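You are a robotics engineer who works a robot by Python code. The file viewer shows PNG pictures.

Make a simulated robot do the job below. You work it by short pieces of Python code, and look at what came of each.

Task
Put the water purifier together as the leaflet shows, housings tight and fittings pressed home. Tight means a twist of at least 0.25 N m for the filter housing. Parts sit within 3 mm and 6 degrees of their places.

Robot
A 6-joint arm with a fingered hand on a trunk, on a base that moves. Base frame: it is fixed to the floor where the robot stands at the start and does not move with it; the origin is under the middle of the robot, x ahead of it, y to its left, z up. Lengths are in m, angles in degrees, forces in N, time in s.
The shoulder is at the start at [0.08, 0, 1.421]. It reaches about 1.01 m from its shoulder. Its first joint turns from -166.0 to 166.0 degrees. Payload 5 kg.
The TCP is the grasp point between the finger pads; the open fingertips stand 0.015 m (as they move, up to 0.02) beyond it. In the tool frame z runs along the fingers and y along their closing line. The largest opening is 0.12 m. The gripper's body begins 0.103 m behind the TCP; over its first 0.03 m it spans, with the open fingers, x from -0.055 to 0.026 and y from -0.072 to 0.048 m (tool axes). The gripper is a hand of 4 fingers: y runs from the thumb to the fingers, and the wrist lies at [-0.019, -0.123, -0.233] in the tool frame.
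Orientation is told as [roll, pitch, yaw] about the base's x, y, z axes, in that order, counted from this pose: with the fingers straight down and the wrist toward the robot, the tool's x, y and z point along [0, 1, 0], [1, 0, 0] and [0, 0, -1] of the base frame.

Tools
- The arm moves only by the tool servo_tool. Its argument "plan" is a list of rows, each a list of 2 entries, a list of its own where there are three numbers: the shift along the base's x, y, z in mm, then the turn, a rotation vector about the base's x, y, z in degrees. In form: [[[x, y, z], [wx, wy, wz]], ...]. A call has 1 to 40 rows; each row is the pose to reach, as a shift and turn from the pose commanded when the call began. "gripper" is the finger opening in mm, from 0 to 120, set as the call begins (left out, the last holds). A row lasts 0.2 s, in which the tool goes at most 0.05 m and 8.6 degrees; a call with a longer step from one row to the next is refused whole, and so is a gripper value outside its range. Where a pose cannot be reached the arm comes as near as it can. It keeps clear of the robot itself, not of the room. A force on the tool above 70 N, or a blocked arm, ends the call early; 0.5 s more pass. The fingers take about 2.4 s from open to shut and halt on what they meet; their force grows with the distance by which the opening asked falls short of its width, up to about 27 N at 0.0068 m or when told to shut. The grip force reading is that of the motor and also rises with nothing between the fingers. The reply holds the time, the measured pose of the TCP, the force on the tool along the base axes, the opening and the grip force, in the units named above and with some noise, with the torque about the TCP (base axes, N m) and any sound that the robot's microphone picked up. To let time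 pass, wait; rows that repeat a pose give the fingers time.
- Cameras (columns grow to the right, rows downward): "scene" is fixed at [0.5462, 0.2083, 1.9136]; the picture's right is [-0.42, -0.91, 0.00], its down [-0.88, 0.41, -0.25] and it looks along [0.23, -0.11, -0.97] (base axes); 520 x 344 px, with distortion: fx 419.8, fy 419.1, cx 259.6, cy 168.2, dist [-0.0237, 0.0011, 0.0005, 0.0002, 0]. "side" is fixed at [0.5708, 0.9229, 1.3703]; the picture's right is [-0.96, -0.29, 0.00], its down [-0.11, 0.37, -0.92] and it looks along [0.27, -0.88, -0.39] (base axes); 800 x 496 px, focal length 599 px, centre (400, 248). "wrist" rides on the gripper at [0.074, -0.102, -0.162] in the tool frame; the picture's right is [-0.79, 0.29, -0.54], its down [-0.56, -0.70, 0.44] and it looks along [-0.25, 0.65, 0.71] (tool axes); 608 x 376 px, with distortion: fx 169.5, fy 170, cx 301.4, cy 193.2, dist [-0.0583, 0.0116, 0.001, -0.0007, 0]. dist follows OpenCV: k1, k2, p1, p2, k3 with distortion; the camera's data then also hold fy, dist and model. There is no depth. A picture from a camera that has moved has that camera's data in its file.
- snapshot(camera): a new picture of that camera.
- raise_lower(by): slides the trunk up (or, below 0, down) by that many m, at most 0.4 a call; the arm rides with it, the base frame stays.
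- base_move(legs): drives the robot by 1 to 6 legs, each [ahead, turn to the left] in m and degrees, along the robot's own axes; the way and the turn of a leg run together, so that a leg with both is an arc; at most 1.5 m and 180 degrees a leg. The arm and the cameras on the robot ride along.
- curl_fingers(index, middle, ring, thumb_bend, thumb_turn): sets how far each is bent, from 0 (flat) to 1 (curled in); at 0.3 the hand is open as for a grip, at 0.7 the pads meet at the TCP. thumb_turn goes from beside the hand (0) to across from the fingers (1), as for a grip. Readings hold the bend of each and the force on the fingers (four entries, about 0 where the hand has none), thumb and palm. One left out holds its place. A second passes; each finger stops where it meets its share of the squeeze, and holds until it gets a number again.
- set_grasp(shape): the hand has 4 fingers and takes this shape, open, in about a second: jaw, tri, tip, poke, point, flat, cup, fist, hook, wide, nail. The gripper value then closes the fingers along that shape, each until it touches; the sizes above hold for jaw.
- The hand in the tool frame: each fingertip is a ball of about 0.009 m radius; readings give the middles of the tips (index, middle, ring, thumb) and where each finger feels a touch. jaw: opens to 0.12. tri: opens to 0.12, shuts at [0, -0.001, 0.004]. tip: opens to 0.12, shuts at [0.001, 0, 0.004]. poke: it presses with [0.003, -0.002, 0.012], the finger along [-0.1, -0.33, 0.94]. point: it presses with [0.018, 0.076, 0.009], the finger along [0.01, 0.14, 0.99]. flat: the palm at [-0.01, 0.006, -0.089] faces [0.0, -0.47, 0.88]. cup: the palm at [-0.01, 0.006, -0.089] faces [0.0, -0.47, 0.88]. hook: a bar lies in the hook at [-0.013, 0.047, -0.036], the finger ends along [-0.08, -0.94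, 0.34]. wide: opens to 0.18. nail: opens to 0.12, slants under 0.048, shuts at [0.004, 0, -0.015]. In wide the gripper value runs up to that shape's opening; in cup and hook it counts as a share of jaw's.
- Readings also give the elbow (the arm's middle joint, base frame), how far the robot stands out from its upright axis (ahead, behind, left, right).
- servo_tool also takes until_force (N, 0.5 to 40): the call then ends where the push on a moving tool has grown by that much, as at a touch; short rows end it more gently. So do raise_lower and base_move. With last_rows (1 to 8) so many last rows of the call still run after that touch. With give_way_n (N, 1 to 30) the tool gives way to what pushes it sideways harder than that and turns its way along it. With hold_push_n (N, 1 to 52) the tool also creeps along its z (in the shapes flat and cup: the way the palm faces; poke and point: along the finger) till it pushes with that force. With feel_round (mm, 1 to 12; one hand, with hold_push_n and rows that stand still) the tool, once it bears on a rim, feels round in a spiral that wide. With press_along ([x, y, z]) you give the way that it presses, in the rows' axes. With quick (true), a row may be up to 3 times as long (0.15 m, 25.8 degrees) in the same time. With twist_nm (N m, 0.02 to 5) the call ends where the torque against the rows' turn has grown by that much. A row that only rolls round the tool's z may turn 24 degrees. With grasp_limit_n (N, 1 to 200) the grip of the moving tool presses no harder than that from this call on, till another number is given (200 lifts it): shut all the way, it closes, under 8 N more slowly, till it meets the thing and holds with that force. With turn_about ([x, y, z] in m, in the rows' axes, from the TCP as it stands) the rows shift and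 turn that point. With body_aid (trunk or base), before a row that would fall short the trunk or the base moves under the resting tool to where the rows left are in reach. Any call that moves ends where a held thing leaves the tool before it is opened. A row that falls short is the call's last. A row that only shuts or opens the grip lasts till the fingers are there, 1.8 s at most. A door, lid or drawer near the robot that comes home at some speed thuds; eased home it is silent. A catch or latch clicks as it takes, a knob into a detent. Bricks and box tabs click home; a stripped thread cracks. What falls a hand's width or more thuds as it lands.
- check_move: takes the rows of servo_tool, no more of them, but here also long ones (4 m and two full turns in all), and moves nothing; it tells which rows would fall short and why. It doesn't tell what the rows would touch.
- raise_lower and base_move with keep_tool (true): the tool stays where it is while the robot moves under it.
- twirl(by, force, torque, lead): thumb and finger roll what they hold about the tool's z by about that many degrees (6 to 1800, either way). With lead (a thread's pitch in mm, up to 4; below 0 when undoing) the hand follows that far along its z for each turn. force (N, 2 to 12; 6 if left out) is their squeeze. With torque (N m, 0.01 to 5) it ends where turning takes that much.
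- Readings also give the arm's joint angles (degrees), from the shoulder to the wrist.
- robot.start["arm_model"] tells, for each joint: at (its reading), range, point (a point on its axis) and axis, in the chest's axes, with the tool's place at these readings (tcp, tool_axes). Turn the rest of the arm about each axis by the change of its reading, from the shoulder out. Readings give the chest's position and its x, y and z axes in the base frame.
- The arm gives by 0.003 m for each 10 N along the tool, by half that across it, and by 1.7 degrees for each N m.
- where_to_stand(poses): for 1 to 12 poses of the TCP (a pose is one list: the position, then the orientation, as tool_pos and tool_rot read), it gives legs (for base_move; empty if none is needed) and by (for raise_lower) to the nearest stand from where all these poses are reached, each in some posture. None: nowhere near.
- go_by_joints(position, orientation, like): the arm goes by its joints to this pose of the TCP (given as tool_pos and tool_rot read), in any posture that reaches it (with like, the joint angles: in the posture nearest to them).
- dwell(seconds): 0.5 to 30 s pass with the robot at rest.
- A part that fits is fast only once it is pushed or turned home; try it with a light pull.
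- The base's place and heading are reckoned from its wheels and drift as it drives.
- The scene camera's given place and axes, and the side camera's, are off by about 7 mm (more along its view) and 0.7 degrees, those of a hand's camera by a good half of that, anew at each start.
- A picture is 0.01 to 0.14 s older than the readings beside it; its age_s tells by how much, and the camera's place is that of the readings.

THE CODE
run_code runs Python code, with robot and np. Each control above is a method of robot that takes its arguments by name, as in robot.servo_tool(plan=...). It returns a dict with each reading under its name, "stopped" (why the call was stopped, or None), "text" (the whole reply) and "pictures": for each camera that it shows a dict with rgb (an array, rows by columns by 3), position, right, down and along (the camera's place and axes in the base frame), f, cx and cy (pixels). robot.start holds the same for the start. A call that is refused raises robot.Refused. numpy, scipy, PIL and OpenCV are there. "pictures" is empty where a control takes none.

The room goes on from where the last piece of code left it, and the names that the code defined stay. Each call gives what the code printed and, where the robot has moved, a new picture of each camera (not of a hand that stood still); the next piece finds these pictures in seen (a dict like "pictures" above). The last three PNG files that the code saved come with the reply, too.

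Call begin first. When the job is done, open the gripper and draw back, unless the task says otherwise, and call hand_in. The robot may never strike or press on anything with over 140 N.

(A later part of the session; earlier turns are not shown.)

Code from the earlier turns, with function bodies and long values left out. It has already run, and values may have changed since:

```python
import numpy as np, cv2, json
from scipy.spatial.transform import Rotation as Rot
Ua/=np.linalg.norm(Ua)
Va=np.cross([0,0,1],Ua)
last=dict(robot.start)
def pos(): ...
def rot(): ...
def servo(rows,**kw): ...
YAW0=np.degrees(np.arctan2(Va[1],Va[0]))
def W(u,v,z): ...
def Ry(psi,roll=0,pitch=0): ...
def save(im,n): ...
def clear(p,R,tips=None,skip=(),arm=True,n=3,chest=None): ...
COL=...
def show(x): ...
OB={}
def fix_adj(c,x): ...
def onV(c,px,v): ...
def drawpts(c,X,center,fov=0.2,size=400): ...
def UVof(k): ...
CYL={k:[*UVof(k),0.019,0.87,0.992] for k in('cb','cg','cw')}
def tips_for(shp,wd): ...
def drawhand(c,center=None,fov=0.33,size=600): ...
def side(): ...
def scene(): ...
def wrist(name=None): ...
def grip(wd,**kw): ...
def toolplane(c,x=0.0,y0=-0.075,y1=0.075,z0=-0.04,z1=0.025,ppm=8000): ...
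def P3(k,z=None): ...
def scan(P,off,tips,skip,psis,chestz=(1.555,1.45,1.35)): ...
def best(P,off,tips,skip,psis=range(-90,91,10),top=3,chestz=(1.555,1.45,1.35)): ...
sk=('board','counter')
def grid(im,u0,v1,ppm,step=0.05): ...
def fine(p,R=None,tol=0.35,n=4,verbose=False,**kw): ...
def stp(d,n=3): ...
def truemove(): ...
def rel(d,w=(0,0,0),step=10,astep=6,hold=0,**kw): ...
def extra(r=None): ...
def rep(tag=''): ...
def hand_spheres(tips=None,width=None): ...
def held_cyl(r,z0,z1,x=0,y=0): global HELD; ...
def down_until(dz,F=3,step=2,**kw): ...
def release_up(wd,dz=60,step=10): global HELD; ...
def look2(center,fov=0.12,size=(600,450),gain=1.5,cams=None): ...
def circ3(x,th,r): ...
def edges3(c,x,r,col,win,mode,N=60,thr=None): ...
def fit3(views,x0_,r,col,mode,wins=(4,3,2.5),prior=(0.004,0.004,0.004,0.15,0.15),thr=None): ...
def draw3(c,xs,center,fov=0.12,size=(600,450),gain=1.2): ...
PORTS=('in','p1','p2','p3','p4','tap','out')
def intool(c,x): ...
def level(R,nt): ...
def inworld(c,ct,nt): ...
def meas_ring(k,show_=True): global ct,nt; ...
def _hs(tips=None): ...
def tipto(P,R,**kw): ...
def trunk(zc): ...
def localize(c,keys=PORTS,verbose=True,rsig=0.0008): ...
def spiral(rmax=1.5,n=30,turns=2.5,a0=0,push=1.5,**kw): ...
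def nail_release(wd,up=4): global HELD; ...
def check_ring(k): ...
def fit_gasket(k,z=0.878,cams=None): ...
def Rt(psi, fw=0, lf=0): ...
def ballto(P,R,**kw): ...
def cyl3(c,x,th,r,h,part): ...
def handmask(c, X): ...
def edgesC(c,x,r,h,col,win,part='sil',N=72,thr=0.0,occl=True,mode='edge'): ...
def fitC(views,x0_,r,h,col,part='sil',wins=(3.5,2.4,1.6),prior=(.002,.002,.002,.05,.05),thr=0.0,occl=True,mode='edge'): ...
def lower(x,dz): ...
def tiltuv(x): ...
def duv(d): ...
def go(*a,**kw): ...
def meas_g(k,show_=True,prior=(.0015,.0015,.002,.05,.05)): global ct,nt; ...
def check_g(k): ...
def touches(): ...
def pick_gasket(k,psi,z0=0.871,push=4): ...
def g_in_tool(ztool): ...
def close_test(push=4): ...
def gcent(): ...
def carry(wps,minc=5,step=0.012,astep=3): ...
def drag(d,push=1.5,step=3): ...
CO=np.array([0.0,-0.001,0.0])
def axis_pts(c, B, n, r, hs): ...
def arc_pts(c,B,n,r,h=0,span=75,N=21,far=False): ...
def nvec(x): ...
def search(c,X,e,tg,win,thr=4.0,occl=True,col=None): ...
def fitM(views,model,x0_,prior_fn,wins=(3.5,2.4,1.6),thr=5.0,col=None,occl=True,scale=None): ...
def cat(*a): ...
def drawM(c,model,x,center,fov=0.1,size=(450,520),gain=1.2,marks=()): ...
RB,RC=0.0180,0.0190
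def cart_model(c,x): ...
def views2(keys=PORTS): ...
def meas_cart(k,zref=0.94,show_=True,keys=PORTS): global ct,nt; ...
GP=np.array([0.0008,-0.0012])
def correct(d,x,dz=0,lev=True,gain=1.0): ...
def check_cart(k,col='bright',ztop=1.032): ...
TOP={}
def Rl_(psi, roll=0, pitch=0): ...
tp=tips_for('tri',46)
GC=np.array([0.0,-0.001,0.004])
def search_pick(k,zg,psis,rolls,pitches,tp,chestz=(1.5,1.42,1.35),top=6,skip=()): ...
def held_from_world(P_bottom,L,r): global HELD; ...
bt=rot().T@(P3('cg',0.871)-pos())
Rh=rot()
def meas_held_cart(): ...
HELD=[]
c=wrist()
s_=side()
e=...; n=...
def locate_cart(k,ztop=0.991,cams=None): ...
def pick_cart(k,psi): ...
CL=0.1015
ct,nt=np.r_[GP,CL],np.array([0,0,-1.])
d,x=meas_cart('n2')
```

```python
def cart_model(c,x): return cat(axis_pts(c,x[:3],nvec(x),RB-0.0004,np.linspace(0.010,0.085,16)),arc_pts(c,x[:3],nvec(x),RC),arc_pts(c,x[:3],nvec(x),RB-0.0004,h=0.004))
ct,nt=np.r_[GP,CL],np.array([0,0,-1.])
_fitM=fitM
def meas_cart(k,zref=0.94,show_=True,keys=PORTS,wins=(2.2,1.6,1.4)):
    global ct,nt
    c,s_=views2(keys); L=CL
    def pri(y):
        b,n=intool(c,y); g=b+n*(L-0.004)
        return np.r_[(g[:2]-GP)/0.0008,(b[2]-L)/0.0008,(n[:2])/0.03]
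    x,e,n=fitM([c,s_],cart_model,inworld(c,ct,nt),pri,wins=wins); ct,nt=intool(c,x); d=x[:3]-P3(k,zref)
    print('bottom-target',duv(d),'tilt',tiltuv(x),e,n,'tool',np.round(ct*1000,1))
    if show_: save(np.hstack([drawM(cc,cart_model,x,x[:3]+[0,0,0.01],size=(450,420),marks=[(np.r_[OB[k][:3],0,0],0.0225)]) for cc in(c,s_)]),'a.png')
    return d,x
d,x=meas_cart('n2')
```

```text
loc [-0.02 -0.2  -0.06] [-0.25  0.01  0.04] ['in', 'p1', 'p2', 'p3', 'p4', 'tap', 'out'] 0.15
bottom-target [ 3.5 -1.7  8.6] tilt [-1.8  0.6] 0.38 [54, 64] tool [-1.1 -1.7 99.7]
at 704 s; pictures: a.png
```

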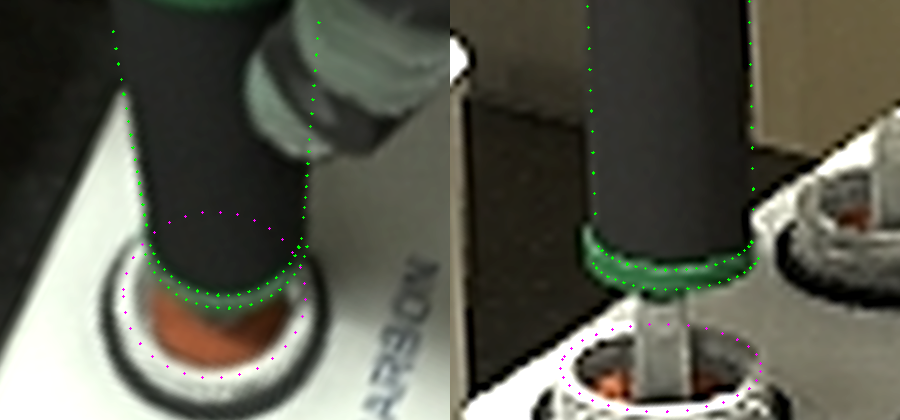

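```python
correct(d,x,-4.5,gain=0.85); d,x=meas_cart('n2',show_=False)
if np.abs(d[:2]).max()>0.0008: correct(d,x,0,lev=False,gain=0.8); d,x=meas_cart('n2',show_=False)
down_until(38,2.5,step=1); rep()
save(look2(P3('n2',0.95),size=(400,400),fov=0.1,gain=1.2),'a.png')
```

```text
loc [-0.86  0.76  0.07] [-0.13  0.01  0.04] ['in', 'p1', 'p2', 'p3', 'p4', 'tap', 'out'] 0.17
bottom-target [ 0.4 -0.5  3.8] tilt [0.3 0. ] 0.38 [52, 68] tool [ -0.4  -1.4 100.2]
 uvz [-0.271, 0.684, 1.015] psi -34.8 rp [1.5, 0.0] F [-0.1, -0.4, 1.3] T [-0.03, 0.01, 0.01] w 0.0295 g 9.7 ff [5.7, 5.2, 0.0, 0.0, 9.2, 0.1] ['touch: [[0.0085, 0.0155, 0.0057], [-0.0083, 0.0181, 0.0051], -, [-0.0012, -0.018, 0.003]]', "stopped in row 32: the force on the tool changed by as much as was asked; the commanded pose now lies on the row's line, as far along as the tool got"]
at 712 s; pictures: scene, wrist, side, a.png
```

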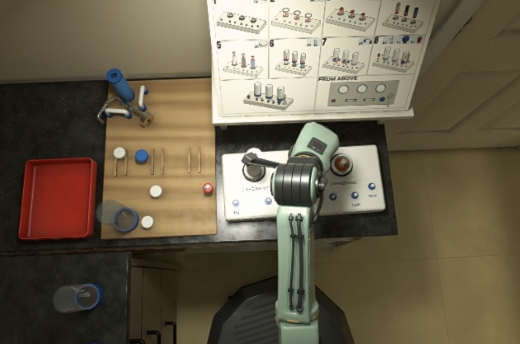

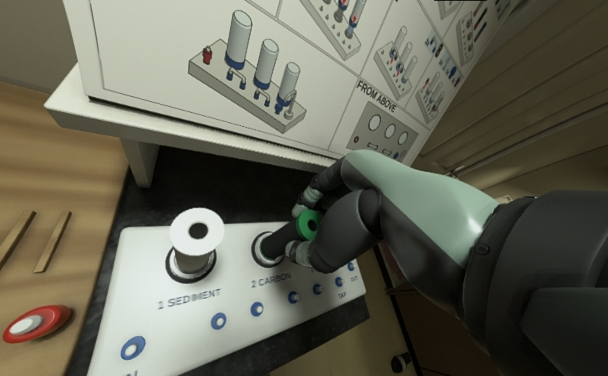

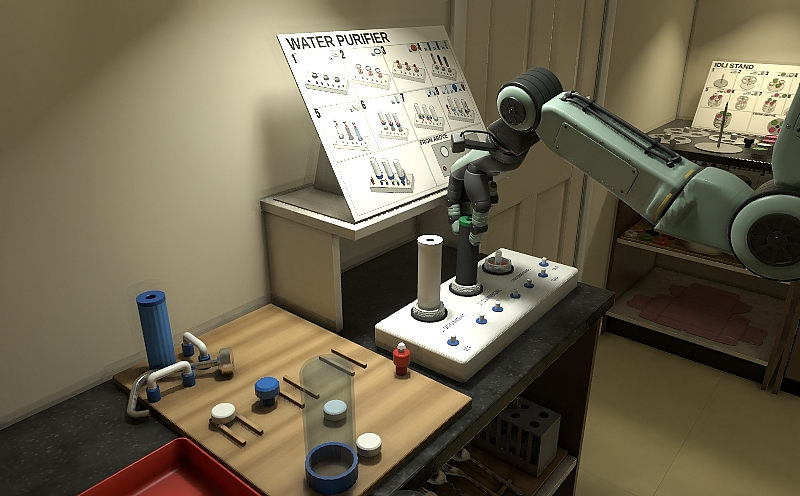

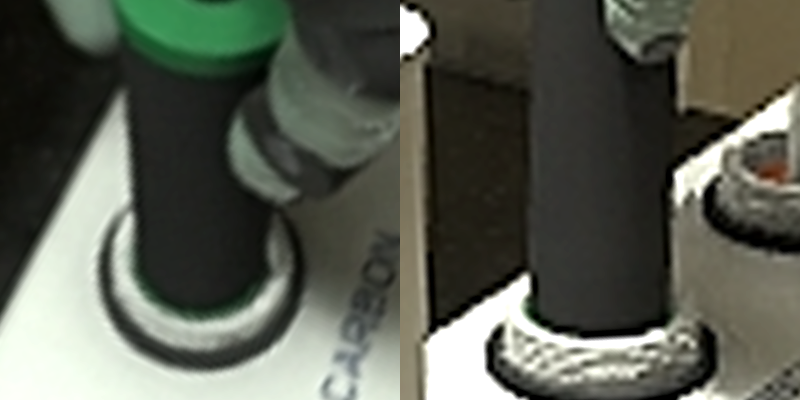

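```python
def seat_cart(k,n):
    global HELD
    servo([[[0,0,0],[0,0,0]]]*8,hold_push_n=10,press_along=[0,0,-1]); rep()
    servo([[[0,0,0],[0,0,0]]]*6,hold_push_n=1,press_along=[0,0,-1])
    grip(50); HELD=[]
    rel([0,0,45],step=8)
    CYL[k]=[*UVof(n),0.019,0.905,1.034]
    go(P3(n,1.075)+0.02*Ua-0.053*Va,Ry(-20),minc=5,step=0.015,hold=2)
    TOP[n]=check_cart(n,ztop=1.033)
seat_cart('cg','n2')
go(W(-0.45,0.61,1.09),Ry(0),minc=8)
go(W(-0.64,0.70,1.07),Ry(20),minc=8,gripper=48)
go(W(-0.66,0.85,1.05),Ry(20),minc=8,hold=2)
locate_cart('cb'); locate_cart('cb')
search_pick('cb',0.969,(70,80,90),(25,30,35,40),(0,-8),tp,top=5)
```

```text
uvz [-0.272, 0.685, 1.014] psi -34.7 rp [1.9, -0.2] F [0.98, 0.88, 6.98] T [0.02, 0.0, 0.05] w 0.0304 g 10.5 ff [6.6, 5.3, 0.1, 0.1, 10.8, 0.0] ['touch: [[0.0086, 0.0156, 0.0035], [-0.0076, 0.0184, 0.0034], -, [0.0005, -0.0178, 0.0031]]']
go [-0.256  0.633  1.076] psi -20.0 err [3.8 2.2 0.8] clr (16, 'cg') stop None
  loc [-0.5   0.11 -0.72] [-0.02  0.01  0.  ] ['in', 'p1', 'p2', 'p3', 'p4', 'tap'] 0.19
top - neck axis [  -0.1   -1.3 1032.9] tilt [-1.2 -1.3] 0.19 [52, 51, 31]
go [-0.45   0.61   1.087] psi -0.0 err [-0.2 -0.  -2.7] clr (28, 'cg') stop None
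go [-0.64   0.699  1.071] psi 19.9 err [-1.3  0.4  0.6] clr (61, 'cw') stop None
go [-0.66   0.849  1.052] psi 20.0 err [-1.   0.9  1.7] clr (56, 'cb') stop None
cb [-710.1  923.6  991.1] 0.2 [48, 53]
cb [-710.1  923.7  991. ] 0.2 [48, 53]
((30, 'wall'), 4, 90, 40, 0, 1.5, np.float64(46.0))
((30, 'wall'), 4, 90, 35, 0, 1.5, np.float64(40.0))
((30, 'leaf'), 4, 90, 40, -8, 1.5, np.float64(42.0))
((29, 'leaf'), 4, 90, 35, -8, 1.5, np.float64(36.0))
((29, 'leaf'), 4, 90, 30, -8, 1.5, np.float64(27.0))
at 726 s; pictures: scene, wrist, side, a.png
```

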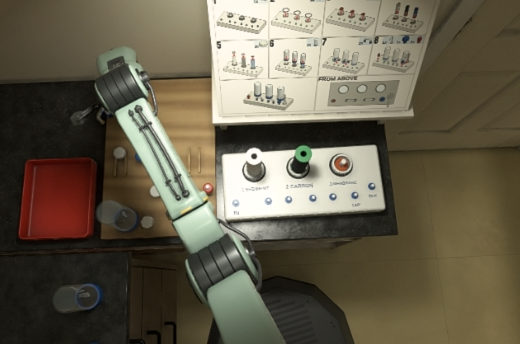

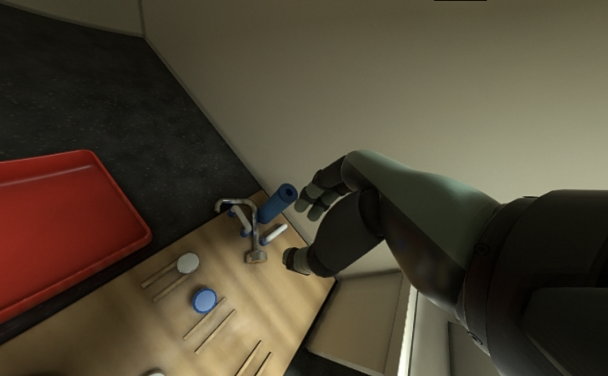

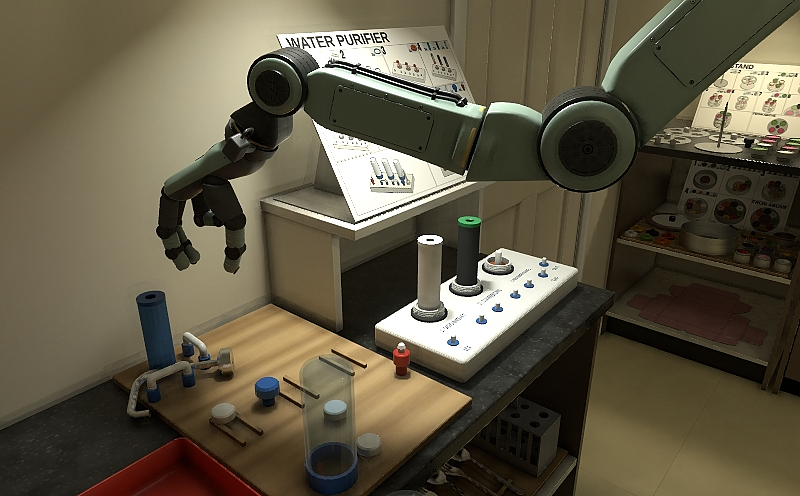

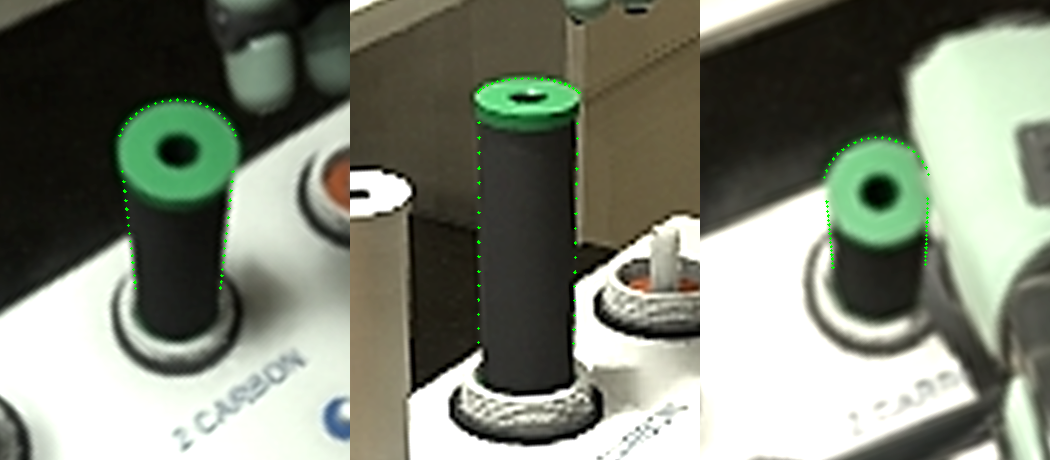

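```python
trunk(1.47)
R=Rl_(88,28,0); p=P3('cb',0.967)-R@GC
print(clear(p,R,skip=('cb',)),clear(p+[0,0,0.06],R))
go(W(-0.70,0.85,1.06),R,minc=8)
go(p+[0,0,0.055],R,minc=8,step=0.012,hold=2)
locate_cart('cb'); p=P3('cb',0.967)-R@GC
go(p+[0,0,0.04],R,minc=2,step=0.006)
go(p,R,minc=1,step=0.006,until_force=3); rep()
save(look2(P3('cb',0.98),fov=0.14,size=(400,330)),'a.png')
```

```text
trunk [0.2352, 0.2474, 1.4706] [-0.661  0.849  1.052] []
([(23, 'wall'), (43, 'u1b'), (51, 'u1a')], ([-10.0, 49.0, 0.0, 40.0, 30.0, -53.0, -86.0], 0.0)) ([(23, 'cb'), (23, 'wall'), (70, 'leaf')], ([-10.0, 48.0, 0.0, 51.0, 26.0, -62.0, -80.0], 0.0))
go [-0.699  0.852  1.06 ] psi 88.4 err [ 1.4 -1.3 -0.4] clr (57, 'cb') stop None
go [-0.711  0.92   1.026] psi 87.9 err [-1.6 -0.1  0.9] clr (19, 'cb') stop None
cb [-709.4  925.1  990.2] 0.21 [51, 53]
go [-0.71   0.923  1.009] psi 88.0 err [ 0.1 -0.1 -1.1] clr (9, 'cb') stop None
go [-0.71   0.925  0.971] psi 88.4 err [ 1.3 -0.6  0.3] clr (5, 'cb') stop None
 uvz [-0.71, 0.925, 0.971] psi 88.4 rp [-28.2, 0.3] F [-0.1, 0.7, -0.2] T [0.0, 0.0, -0.02] w 0.0474 g 0.0 ff [0.0, 0.1, 0.0, 0.0, 0.0, 0.0] []
at 736 s; pictures: scene, wrist, side, a.png
```

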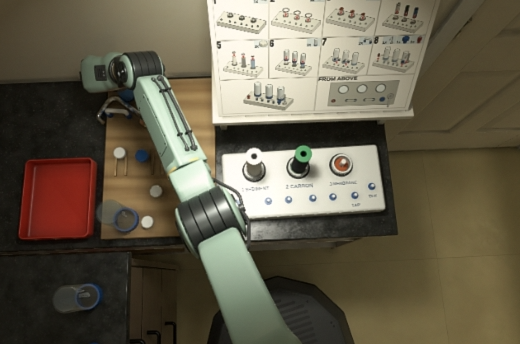

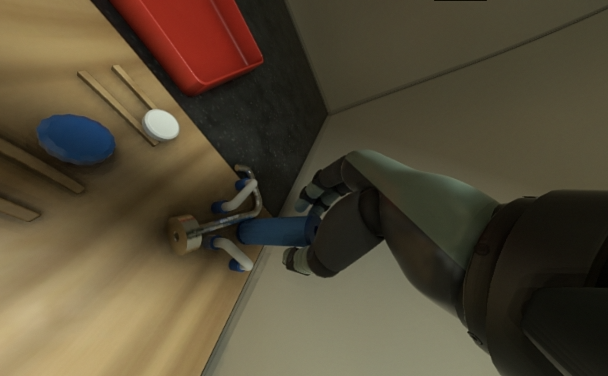

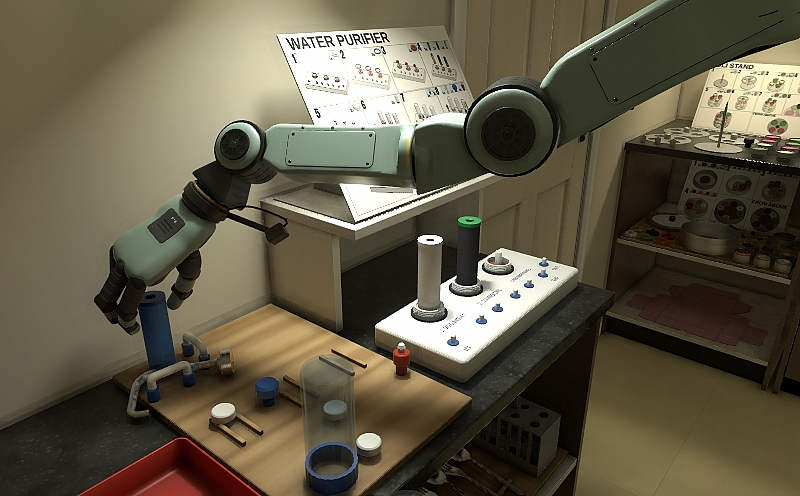

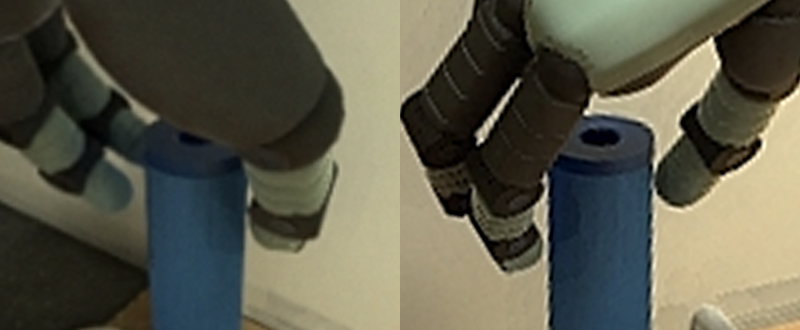

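```python
grip(10,grasp_limit_n=8); rep()
held_from_world(P3('cb',0.871),0.12,0.019); del CYL['cb']; bt=rot().T@(P3('cb',0.871)-pos())
rel(1.5*Va+[0,0,20],step=3,until_force=4); rel([0,0,45],step=6,hold=1); rep()
Rh=rot(); R2=Rot.from_euler('z',-70,degrees=True).as_matrix()@Rh
go(W(-0.66,0.84,0.935)-Rh@bt,Rh,minc=5,step=0.012)
go(W(-0.595,0.81,0.93)-R2@bt,R2,minc=5,step=0.012,astep=4)
go(W(-0.59,0.81,0.882)-R2@bt,R2,minc=5,step=0.012,hold=2)
x,c,s_=meas_held_cart(); ct,nt=intool(c,x)
save(np.hstack([drawM(cc,cart_model,x,x[:3]+[0,0,0.05],fov=0.14,size=(400,460)) for cc in(c,s_)]),'a.png')
```

```text
uvz [-0.71, 0.924, 0.97] psi 88.4 rp [-28.1, 0.3] F [-0.11, -0.2, 0.16] T [-0.01, 0.01, 0.05] w 0.0286 g 7.3 ff [5.1, 2.7, 0.0, 0.0, 6.8, 0.0] ['touch: [[0.0088, 0.0157, 0.0062], [-0.0081, 0.0169, 0.003], -, [-0.0014, -0.02, 0.0039]]']
 uvz [-0.71, 0.926, 1.036] psi 88.4 rp [-28.2, 0.2] F [0.5, -0.4, -1.4] T [0.04, 0.0, 0.0] w 0.0281 g 7.9 ff [5.2, 2.7, 0.1, 0.0, 7.7, 0.0] ['touch: [[0.0105, 0.016, 0.0055], [-0.0065, 0.0158, 0.0035], -, [-0.0013, -0.0196, 0.0044]]']
go [-0.662  0.837  1.035] psi 88.4 err [-1.5  1.4  0.1] clr (20, 'wall') stop None
go [-0.595  0.811  1.027] psi 18.0 err [ 0.2 -1.5 -2.1] clr (25, 'spb') stop None
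go [-0.593  0.81   0.982] psi 18.5 err [0.9 1.8 0.5] clr (12, 'board') stop None
bottom [-585.   812.1  881.8] tilt [-4.  -0.6] 0.34 [65, 66]
at 749 s; pictures: scene, wrist, side, a.png
```

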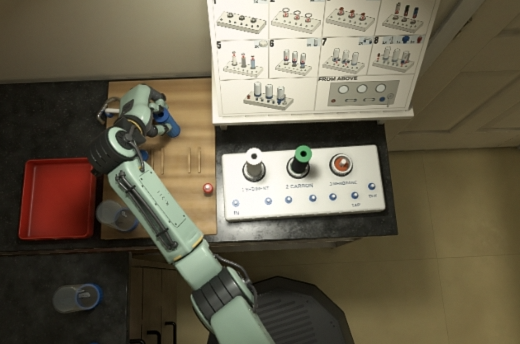

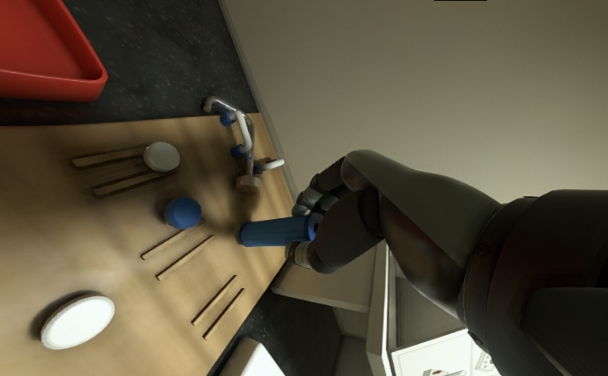

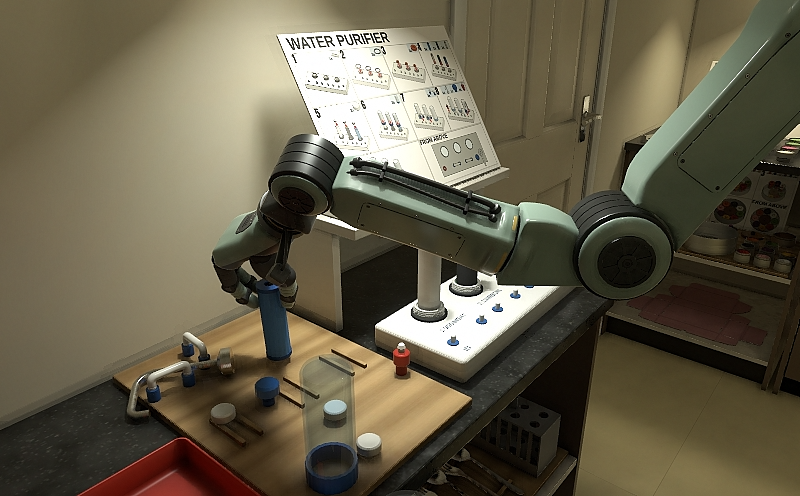

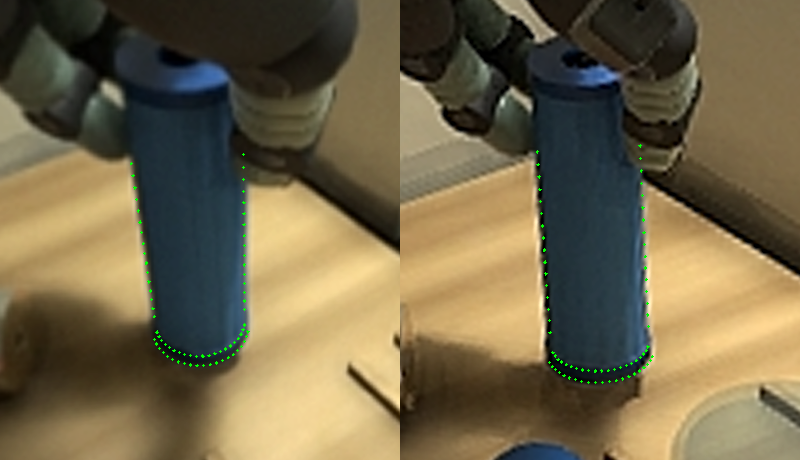

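```python
correct(np.zeros(3),x,0); bt=ct.copy()
x,c,s_=meas_held_cart()
down_until(18,2.5,step=1); rep()
OB['cb'][:2]=x[:2]
grip(50); HELD=[]; rel([0,0,58],step=8)
CYL['cb']=[*UVof('cb'),0.019,0.87,0.992]
go(P3('cb',1.03)-Ry(-15)@CO,Ry(-15),minc=8,hold=2)
locate_cart('cb'); locate_cart('cb'); pick_cart('cb',-15)
CL=0.101; ct,nt=np.r_[GP,CL],np.array([0,0,-1.])
go(W(-0.57,0.68,1.055),Ry(-15),minc=8,step=0.02)
trunk(1.55)
go(W(-0.47,0.60,1.06),Ry(-15),minc=8,step=0.02)
go(W(-0.18,0.60,1.06),Ry(-25),minc=8,step=0.02)
go(P3('n3',0.948)-Ry(-35)@ct,Ry(-35),minc=3,step=0.01,hold=2)
d,x=meas_cart('n3',wins=(3,2,1.4))
```

```text
bottom [-585.1  810.9  882. ] tilt [1.1 2.3] 0.36 [64, 67]
 uvz [-0.586, 0.81, 0.971] psi 18.5 rp [-24.1, -0.8] F [-0.2, 0.0, -0.2] T [-0.01, -0.01, -0.01] w 0.0281 g 7.8 ff [5.3, 2.7, 0.0, 0.0, 7.9, 0.1] ['touch: [[0.0096, 0.0163, 0.0052], [-0.0076, 0.0164, 0.0033], -, [-0.001, -0.0206, 0.0039]]', "stopped in row 16: the force on the tool changed by as much as was asked; the commanded pose now lies on the row's line, as far along as the tool got"]
go [-0.585  0.814  1.031] psi -15.0 err [ 2.1 -0.4  0.8] clr (22, 'cb') stop None
cb [-586.2  808.8  991.5] 0.2 [46, 52]
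cb [-586.2  808.9  991.5] 0.2 [46, 52]
go [-0.585  0.81   1.014] psi -15.0 err [-0.6 -0.9 -1.2] clr (16, 'cb') stop None
go [-0.585  0.81   0.973] psi -14.8 err [-0.  -0.5  1.2] clr (55, 'shelf') stop None
 uvz [-0.585, 0.81, 0.973] psi -14.8 rp [-0.1, 0.1] F [-0.1, -0.09, 0.32] T [0.01, 0.0, 0.02] w 0.0285 g 10.0 ff [5.3, 4.8, 0.0, 0.1, 9.8, 0.0] ['touch: [[0.0081, 0.0142, 0.0048], [-0.0067, 0.0178, 0.005], -, [-0.0001, -0.0191, 0.0029]]']
 uvz [-0.586, 0.81, 0.997] psi -14.8 rp [0.0, 0.1] F [-0.1, -0.17, -0.92] T [-0.01, 0.03, 0.0] w 0.0284 g 10.2 ff [5.3, 4.8, 0.0, 0.0, 9.8, 0.1] ['touch: [[0.0085, 0.0148, 0.0045], [-0.0068, 0.017, 0.0044], -, [0.0001, -0.0193, 0.0028]]']
go [-0.571  0.677  1.056] psi -14.9 err [-2.2  2.   1. ] clr (24, 'board') stop None
trunk [0.2336, 0.247, 1.5472] [-0.571  0.678  1.056] ['touch: [[0.0082, 0.0149, 0.0054], [-0.0066, 0.0177, 0.0051], -, [0.0003, -0.0187, 0.003]]']
go [-0.471  0.599  1.06 ] psi -15.0 err [-0.2  1.2  0.4] clr (37, 'red') stop None
go [-0.178  0.602  1.059] psi -24.9 err [ 1.1 -2.5 -0.9] clr (37, 'cg') stop None
go [-0.162  0.683  1.049] psi -34.8 err [-0.7  1.   0. ] clr (7, 'sn3') stop None
  loc [ 0.91 -0.2  -0.79] [-0.04  0.   -0.  ] ['p1', 'p2', 'p3', 'p4', 'tap', 'out'] 0.18
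bottom-target [-3.1 -2.3  8.5] tilt [ 0.3 -0.6] 0.37 [57, 69] tool [ 1.6 -4.8 99.7]
at 776 s; pictures: scene, wrist, side, a.png
```

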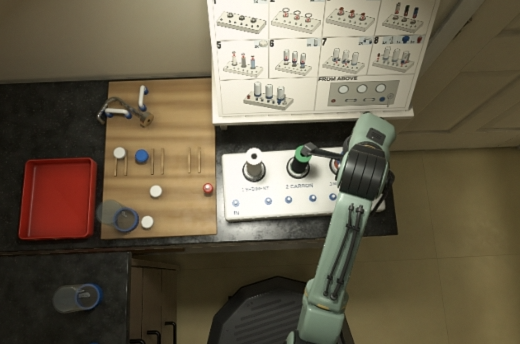

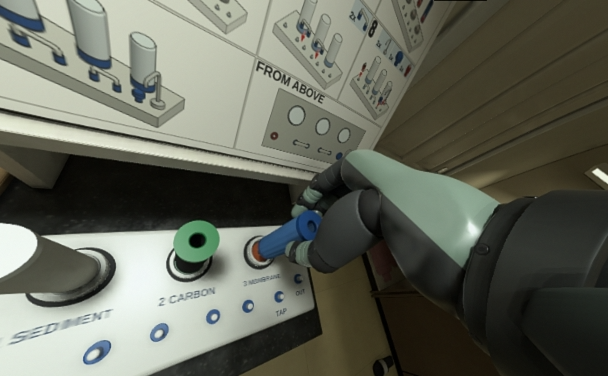

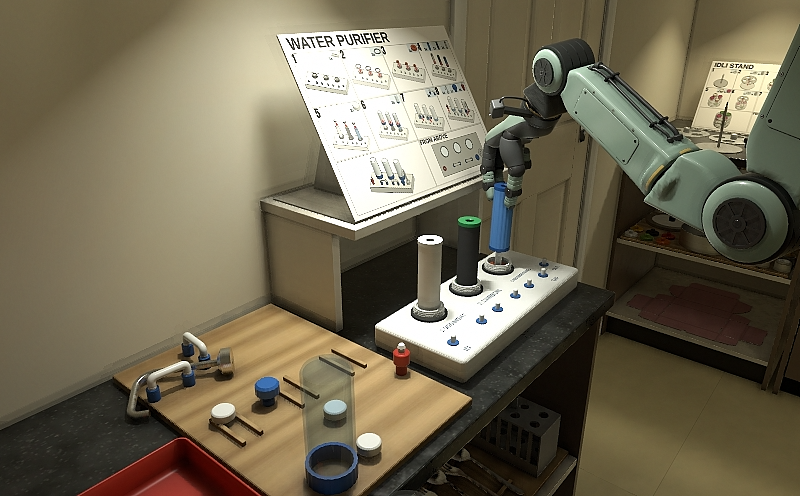

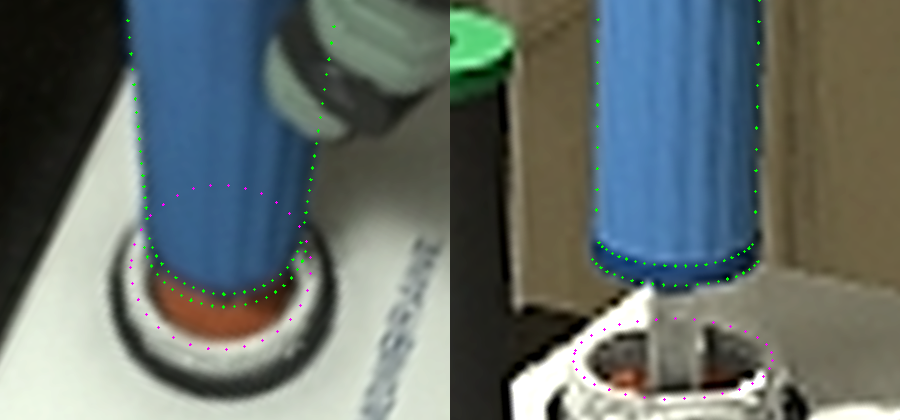

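```python
c,s_=views2()
def m2(c,x): return cat(axis_pts(c,x[:3],nvec(x),RB,np.linspace(0.010,0.085,16)),arc_pts(c,x[:3],nvec(x),RC))
def pri(y):
    b,n=intool(c,y); g=b+n*(CL-0.004); return np.r_[(g[:2]-GP)/0.0008,(b[2]-CL)/0.0008,(n[:2])/0.03]
COL['blue2']=lambda a:np.clip((a[...,2]-a[...,0])/(a.sum(-1)+60),-0.03,0.12)*2
x,e,n=fitM([c,s_],m2,inworld(c,np.r_[GP,CL],np.array([0,0,-1.])),pri,col='blue2',thr=5); ct,nt=intool(c,x); d=x[:3]-P3('n3',0.94); print(duv(d),tiltuv(x),e,n,ct*1000)
save(np.hstack([drawM(cc,m2,x,x[:3],fov=0.06,size=(450,350),marks=[(np.r_[OB['n3'][:3],0,0],0.0225)]) for cc in(c,s_)]),'a.png')
```

```text
loc [ 0.91 -0.25 -0.85] [-0.03  0.   -0.  ] ['p1', 'p2', 'p3', 'p4', 'tap', 'out'] 0.17
[ 0.7 -0.7  6.3] [-1.3 -0.8] 0.2 [45, 52] [ -0.5589  -1.2644 101.8327]
at 776 s; pictures: a.png
```

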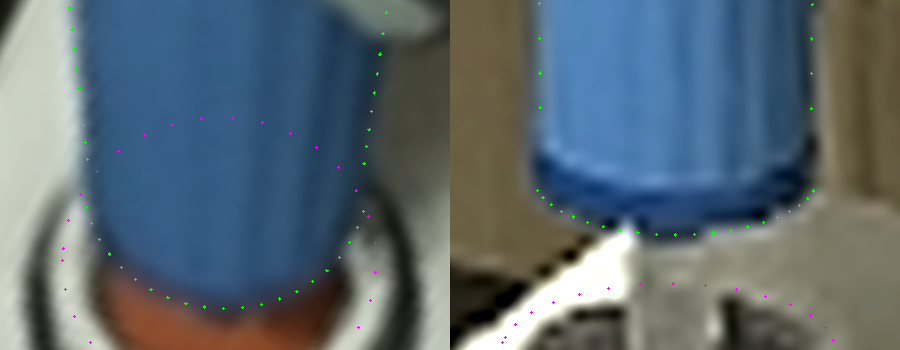

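```python
correct(d,x,-3)
down_until(38,2.5,step=1); rep()
if pos()[2]<1.018: seat_cart('cb','n3')
```

```text
uvz [-0.161, 0.685, 1.016] psi -34.9 rp [0.3, 1.0] F [-0.2, 0.4, 1.2] T [0.02, 0.01, -0.02] w 0.0268 g 10.3 ff [6.2, 5.7, 0.0, 0.0, 10.7, 0.1] ['touch: [[0.0077, 0.0139, 0.005], [-0.0076, 0.0171, 0.005], -, [0.0002, -0.0185, 0.0045]]', "stopped in row 34: the force on the tool changed by as much as was asked; the commanded pose now lies on the row's line, as far along as the tool got"]
 uvz [-0.16, 0.685, 1.012] psi -34.9 rp [0.5, 0.7] F [-0.03, 1.62, 7.52] T [0.0, -0.02, -0.01] w 0.027 g 10.1 ff [6.6, 5.8, 0.0, 0.0, 12.4, 0.1] ['touch: [[0.0074, 0.0142, 0.0041], [-0.008, 0.0166, 0.0058], -, [0.0001, -0.0187, 0.0036]]']
go [-0.144  0.629  1.076] psi -20.6 err [-1.1  1.5  0.8] clr (14, 'shelf') stop None
  loc [ 0.13  0.57 -0.57] [ 0.01 -0.    0.  ] ['in', 'p1', 'p2', 'p3', 'p4', 'tap', 'out'] 0.19
top - neck axis [   0.6   -1.1 1033.1] tilt [-0.5 -0.5] 0.21 [49, 51, 46]
at 793 s; pictures: scene, wrist, side, a.png
```

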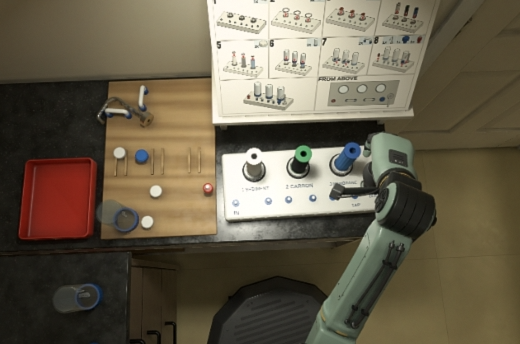

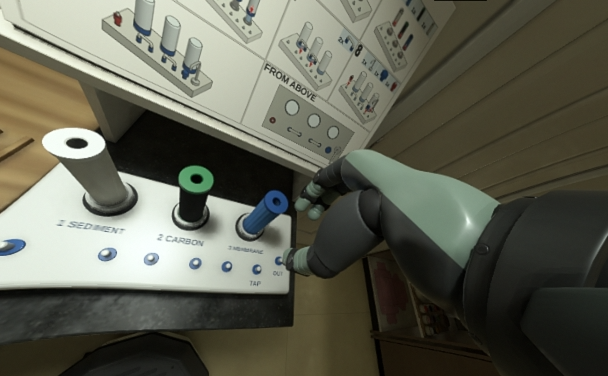

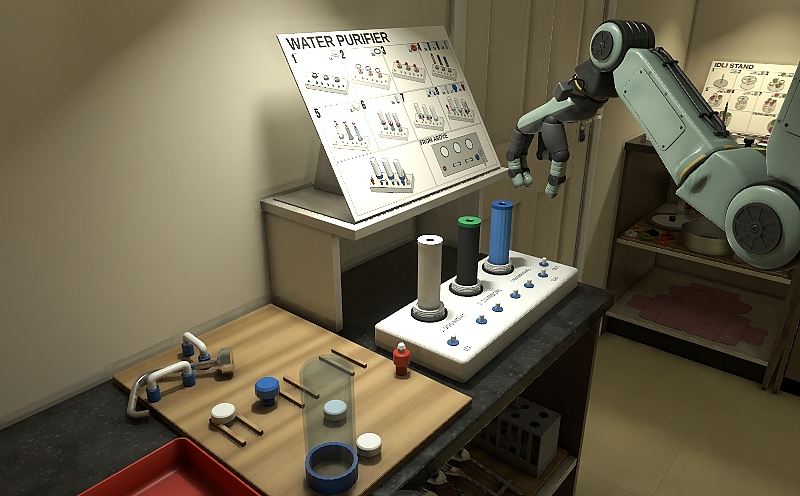

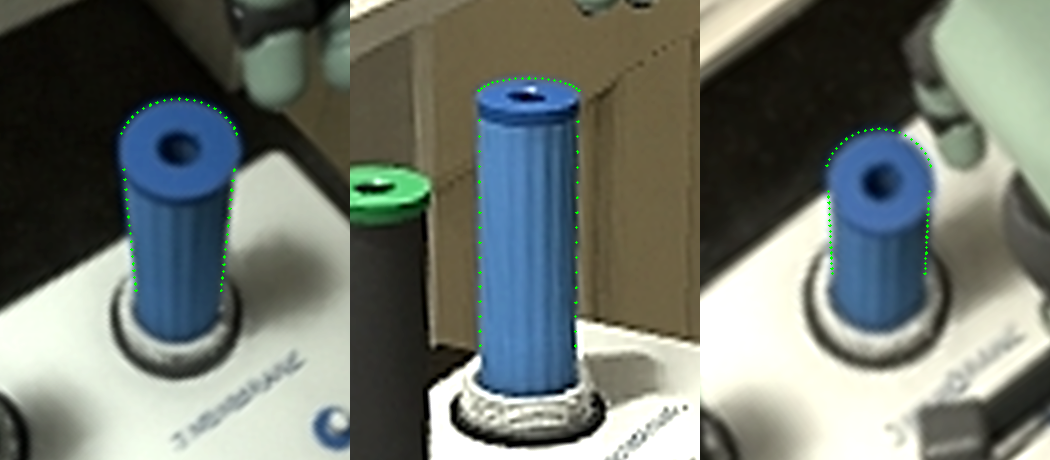

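```python
go(W(-0.20,0.60,1.09),Ry(-10),minc=8)
go(W(-0.50,0.60,1.09),Ry(10),minc=8,gripper=80)
go(P3('h2',1.07),Ry(25),minc=8,hold=2)
def locate_h(k,zc=0.892,cams=None):
    c=wrist(); V=[c]+(cams if cams is not None else [side()])
    for v in V[1:]: v['tp'],v['tR']=c['tp'],c['tR']
    x,e,n=fitC(V,np.r_[P3(k,zc),0,0],0.0298,0.0205,'blue',prior=(.003,.003,.0005,.002,.002),wins=(4,2.5,1.6),thr=0.02); print(k,show(x)[:3],e,n); OB[k][:2]=x[:2]; CYL[k][:2]=UVof(k); return x,V
x,V=locate_h('h2')
HO=np.array([0.0003,-0.0012,0.0])
def pick_h(k,psi,zg,F=10):
    R=Ry(psi); p=P3(k,0)-R@HO
    go(p+[0,0,zg+0.045],R,minc=2,step=0.012)
    go(p+[0,0,zg],R,skip=(k,),step=0.008,until_force=4,minc=4)
    grip(30,grasp_limit_n=F); rep(); held_cyl(0.030,-0.019,0.13); del CYL[k]
pick_h('h2',25,1.0)
rel([0,0,48],step=6)
go(W(-0.585,0.66,1.05),Ry(10),minc=8,step=0.02)
go(W(-0.585,0.825,1.04),Ry(0),minc=8,step=0.02)
go(W(-0.585,0.825,1.012),Ry(0),minc=5,step=0.01)
down_until(20,2.5,step=1); rep()
OB['h2'][:2]=(pos()+rot()@HO)[:2]
release_up(80,60); CYL['h2']=[*UVof('h2'),0.03,0.87,1.019]
go(W(-0.62,0.68,1.06),Ry(0),minc=8,gripper=46)
for k in('k1','k2','k3'): print(k); best(P3(k,0.884),(0.0,0,0.004),tips_for('tri',42),sk+(k,),chestz=(1.55,1.47))
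```

```text
go [-0.201  0.599  1.09 ] psi -9.6 err [-0.5  1.2 -0.4] clr (29, 'cb') stop None
go [-0.498  0.602  1.09 ] psi 9.7 err [ 1.2 -2.7  0.5] clr (50, 'cg') stop None
go [-0.708  0.582  1.07 ] psi 25.5 err [-1.8  1.6 -0.2] clr (41, 'h2') stop None
h2 [-708.2  583.7  893.9] 0.43 [63, 56]
go [-0.709  0.587  1.044] psi 25.0 err [ 1.6 -0.4 -0.5] clr (20, 'h2') stop None
go [-0.708  0.585  0.999] psi 25.0 err [ 0.3 -0.6 -0.7] clr (92, 'tray') stop None
 uvz [-0.708, 0.585, 1.0] psi 24.9 rp [-0.1, -0.4] F [-0.26, 0.11, -0.13] T [0.04, -0.09, -0.01] w 0.0493 g 9.6 ff [4.8, 4.1, 0.0, 0.0, 8.5, 0.1] ['touch: [[0.0102, 0.0263, 0.0052], [-0.0093, 0.0258, 0.0048], -, [0.0006, -0.0292, 0.0031]]']
go [-0.584  0.66   1.048] psi 10.1 err [-0.2 -1.1 -2.1] clr (30, 'k2') stop None
go [-0.586  0.827  1.042] psi 0.3 err [2.3 0.2 1.5] clr (26, 'spb') stop None
go [-0.585  0.824  1.011] psi -0.3 err [-1.3  0.1 -0.8] clr (12, 'board') stop None
 uvz [-0.585, 0.825, 1.0] psi -0.3 rp [-0.2, -0.1] F [0.6, 1.1, 0.7] T [-0.03, 0.0, -0.02] w 0.048 g 10.2 ff [5.4, 4.0, 0.1, 0.1, 9.2, 0.0] ['touch: [[0.011, 0.0275, 0.005], [-0.0105, 0.0259, 0.0046], -, [0.0015, -0.0295, 0.004]]', "stopped in row 14: the force on the tool changed by as much as was asked; the commanded pose now lies on the row's line, as far along as the tool got"]
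go [-0.621  0.678  1.061] psi 0.2 err [-1.5  1.8  0.8] clr (27, 'h2') stop None
k1
    ([(5, 'raila'), (7, 'railb'), (14, 'knob')], -50, 1.47)
    ([(5, 'raila'), (6, 'railb'), (26, 'knob')], 0, 1.55)
    ([(4, 'railb'), (6, 'knob'), (10, 'raila')], 50, 1.55)
k2
    ([(29, 'raild'), (41, 'railc'), (46, 'k3')], -90, 1.55)
    ([(29, 'railc'), (36, 'knob'), (39, 'raild')], 90, 1.55)
    ([(24, 'railc'), (32, 'knob'), (40, 'raild')], 80, 1.55)
k3
    ([(46, 'k2'), (60, 'side'), (71, 'tray')], 90, 1.55)
    ([(44, 'k2'), (64, 'side'), (70, 'tray')], 80, 1.55)
    ([(42, 'k2'), (69, 'side'), (77, 'tray')], -90, 1.55)
at 818 s; pictures: scene, wrist, side
```

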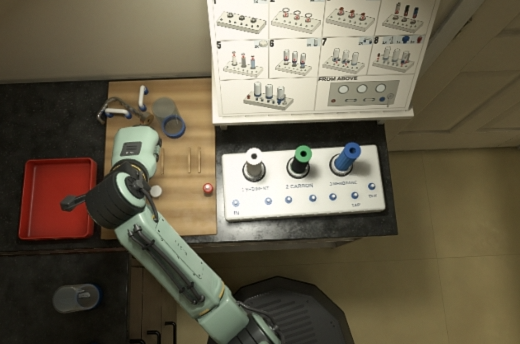

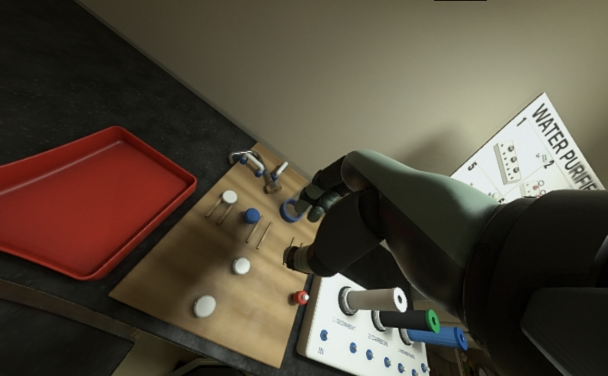

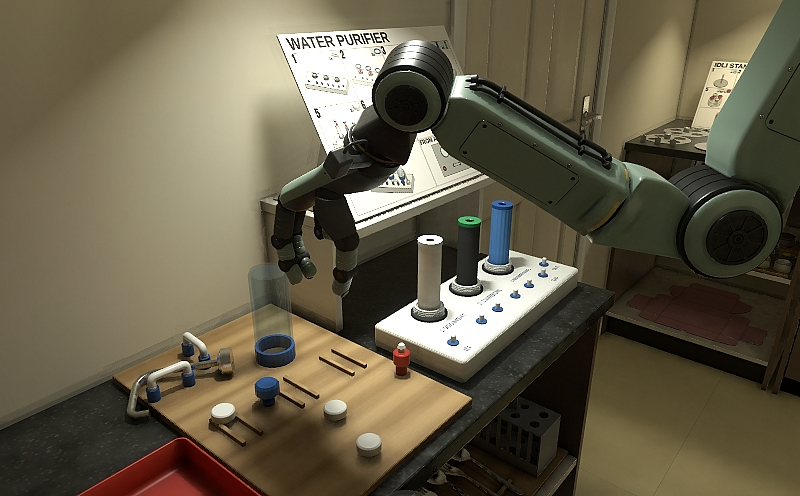

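```python
import inspect
print(GC,HO,YAW0,Ua,Va)
cs=side(); cc=scene(); cw_=wrist()
save(cs['rgb'],'a.png'); save(cv2.resize(cc['rgb'],None,fx=2,fy=2,interpolation=cv2.INTER_CUBIC),'b.png'); save(cv2.resize(cw_['rgb'],None,fx=2,fy=2,interpolation=cv2.INTER_CUBIC),'c.png'); rep(); print(last['text'])
```

```text
[ 0.    -0.001  0.004] [ 0.0003 -0.0012  0.    ] -21.663039862419414 [-0.3691 -0.9294  0.    ] [ 0.9294 -0.3691  0.    ]
 uvz [-0.621, 0.678, 1.061] psi 0.2 rp [-0.1, -0.3] F [0.6, -0.1, 0.8] T [-0.01, 0.0, -0.01] w 0.0459 g 0.0 ff [0.0, 0.0, 0.0, 0.0, 0.0, 0.1] []
clock: 818.5
tool_pos: [0.8593, 0.327, 1.0608]
tool_rot: [-0.1, -0.3, -21.5]
ft_force: [0.6, -0.1, 0.8]
torque: [-0.01, 0.0, -0.01]
width: 0.0459
grip_force: 0.0
shape: tri
bend: [0.55, 0.55, 0.95, 0.54, 1.0]
finger forces: [0.0, 0.0, 0.0, 0.0, 0.0, 0.1]
fingertips: [[0.0113, 0.0311, 0.0047], [-0.0111, 0.0316, 0.0034], [-0.0331, -0.0097, -0.0665], [0.0005, -0.0327, 0.0031]]
joint angles: [-24.5, 12.6, 0.0, 107.1, -21.5, -88.7, 31.7]
elbow: [0.4355, 0.2685, 1.1593]
joints allow a turn about the tool's z of: [50.0, -130.0]
trunk travel left (down, up): [-0.827, 0.013]
robot x, y, heading: [0.2318, 0.2468, -9.0]
stands out: [0.679, 0.296, 0.338, 0.338]
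chest position: [0.234, 0.2478, 1.5494]
chest axes: [[0.9882, -0.1529, 0.0003], [0.1529, 0.9882, -0.0001], [-0.0002, 0.0001, 1.0]]
at 818 s; pictures: a.png, b.png, c.png
```

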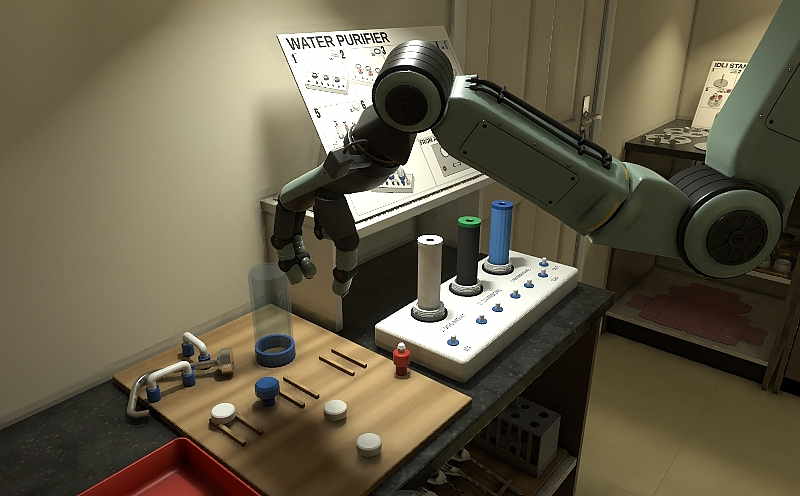

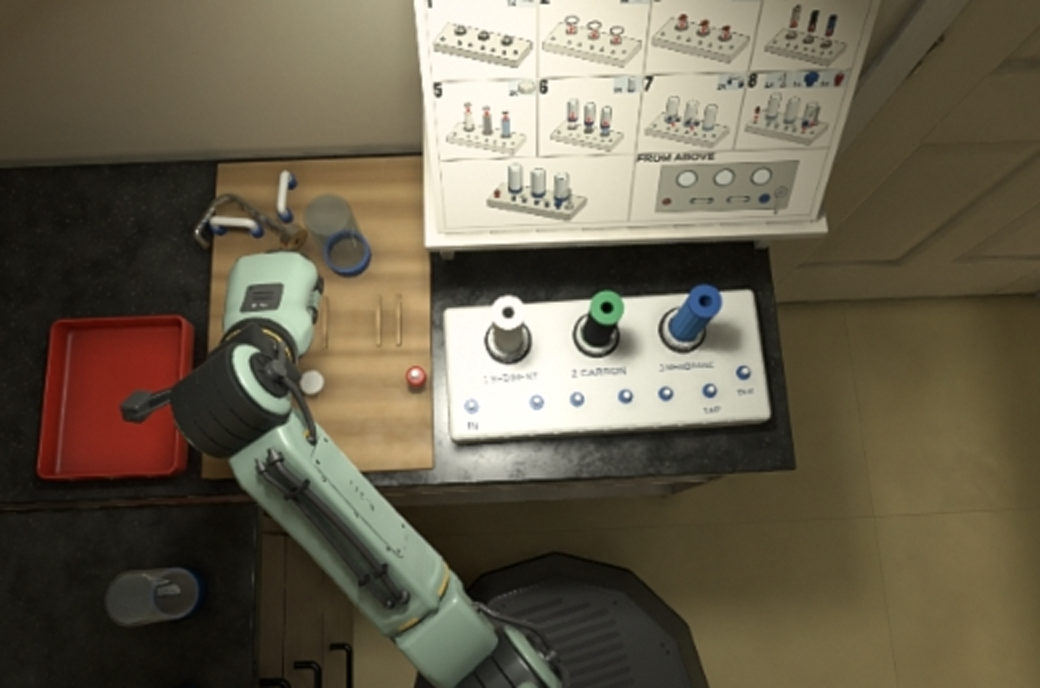

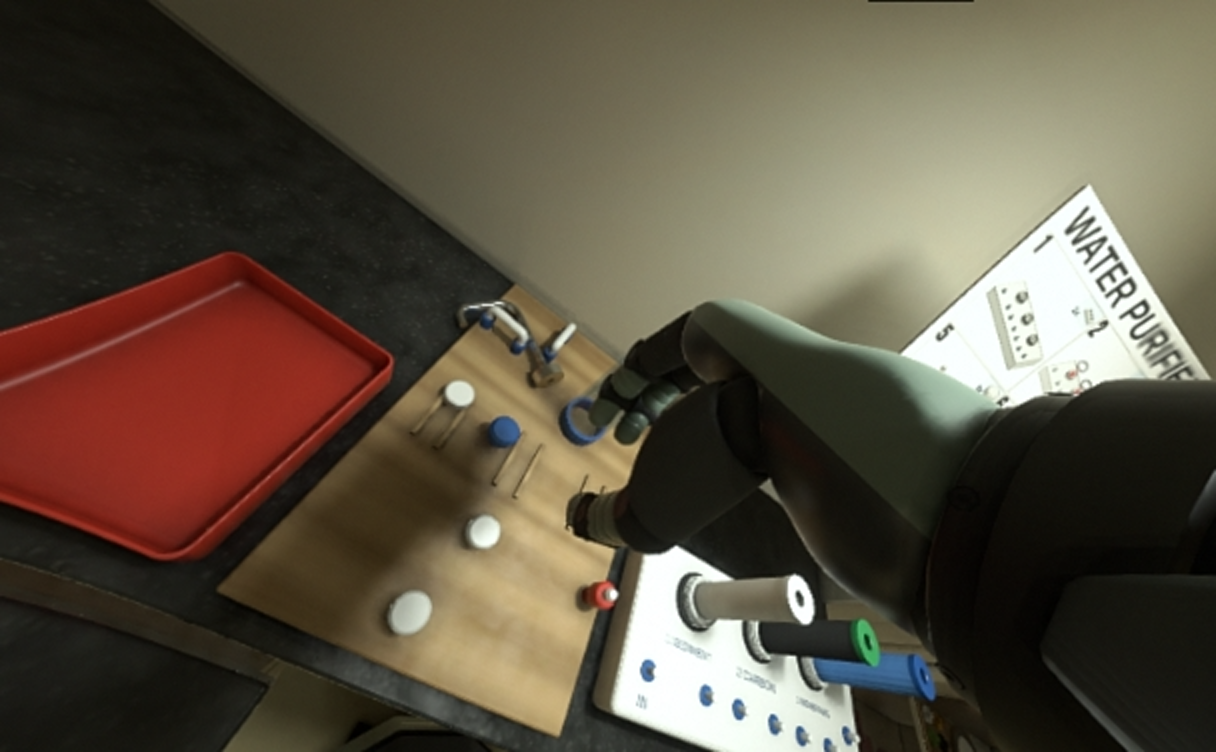

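```python
go(P3('k2',0.94),Ry(0),step=0.015)
c=wrist(); s_=side()
im=look2(P3('k2',0.882),fov=0.08,cams=(c,s_)); im2=look2(P3('k3',0.882),fov=0.08,cams=(c,s_))
save(np.vstack([im,im2]),'a.png')
```

```text
go [-0.633  0.654  0.939] psi 0.3 err [ 2.6 -0.4 -0.9] clr (41, 'k2') stop None
at 821 s; pictures: scene, wrist, side, a.png
```

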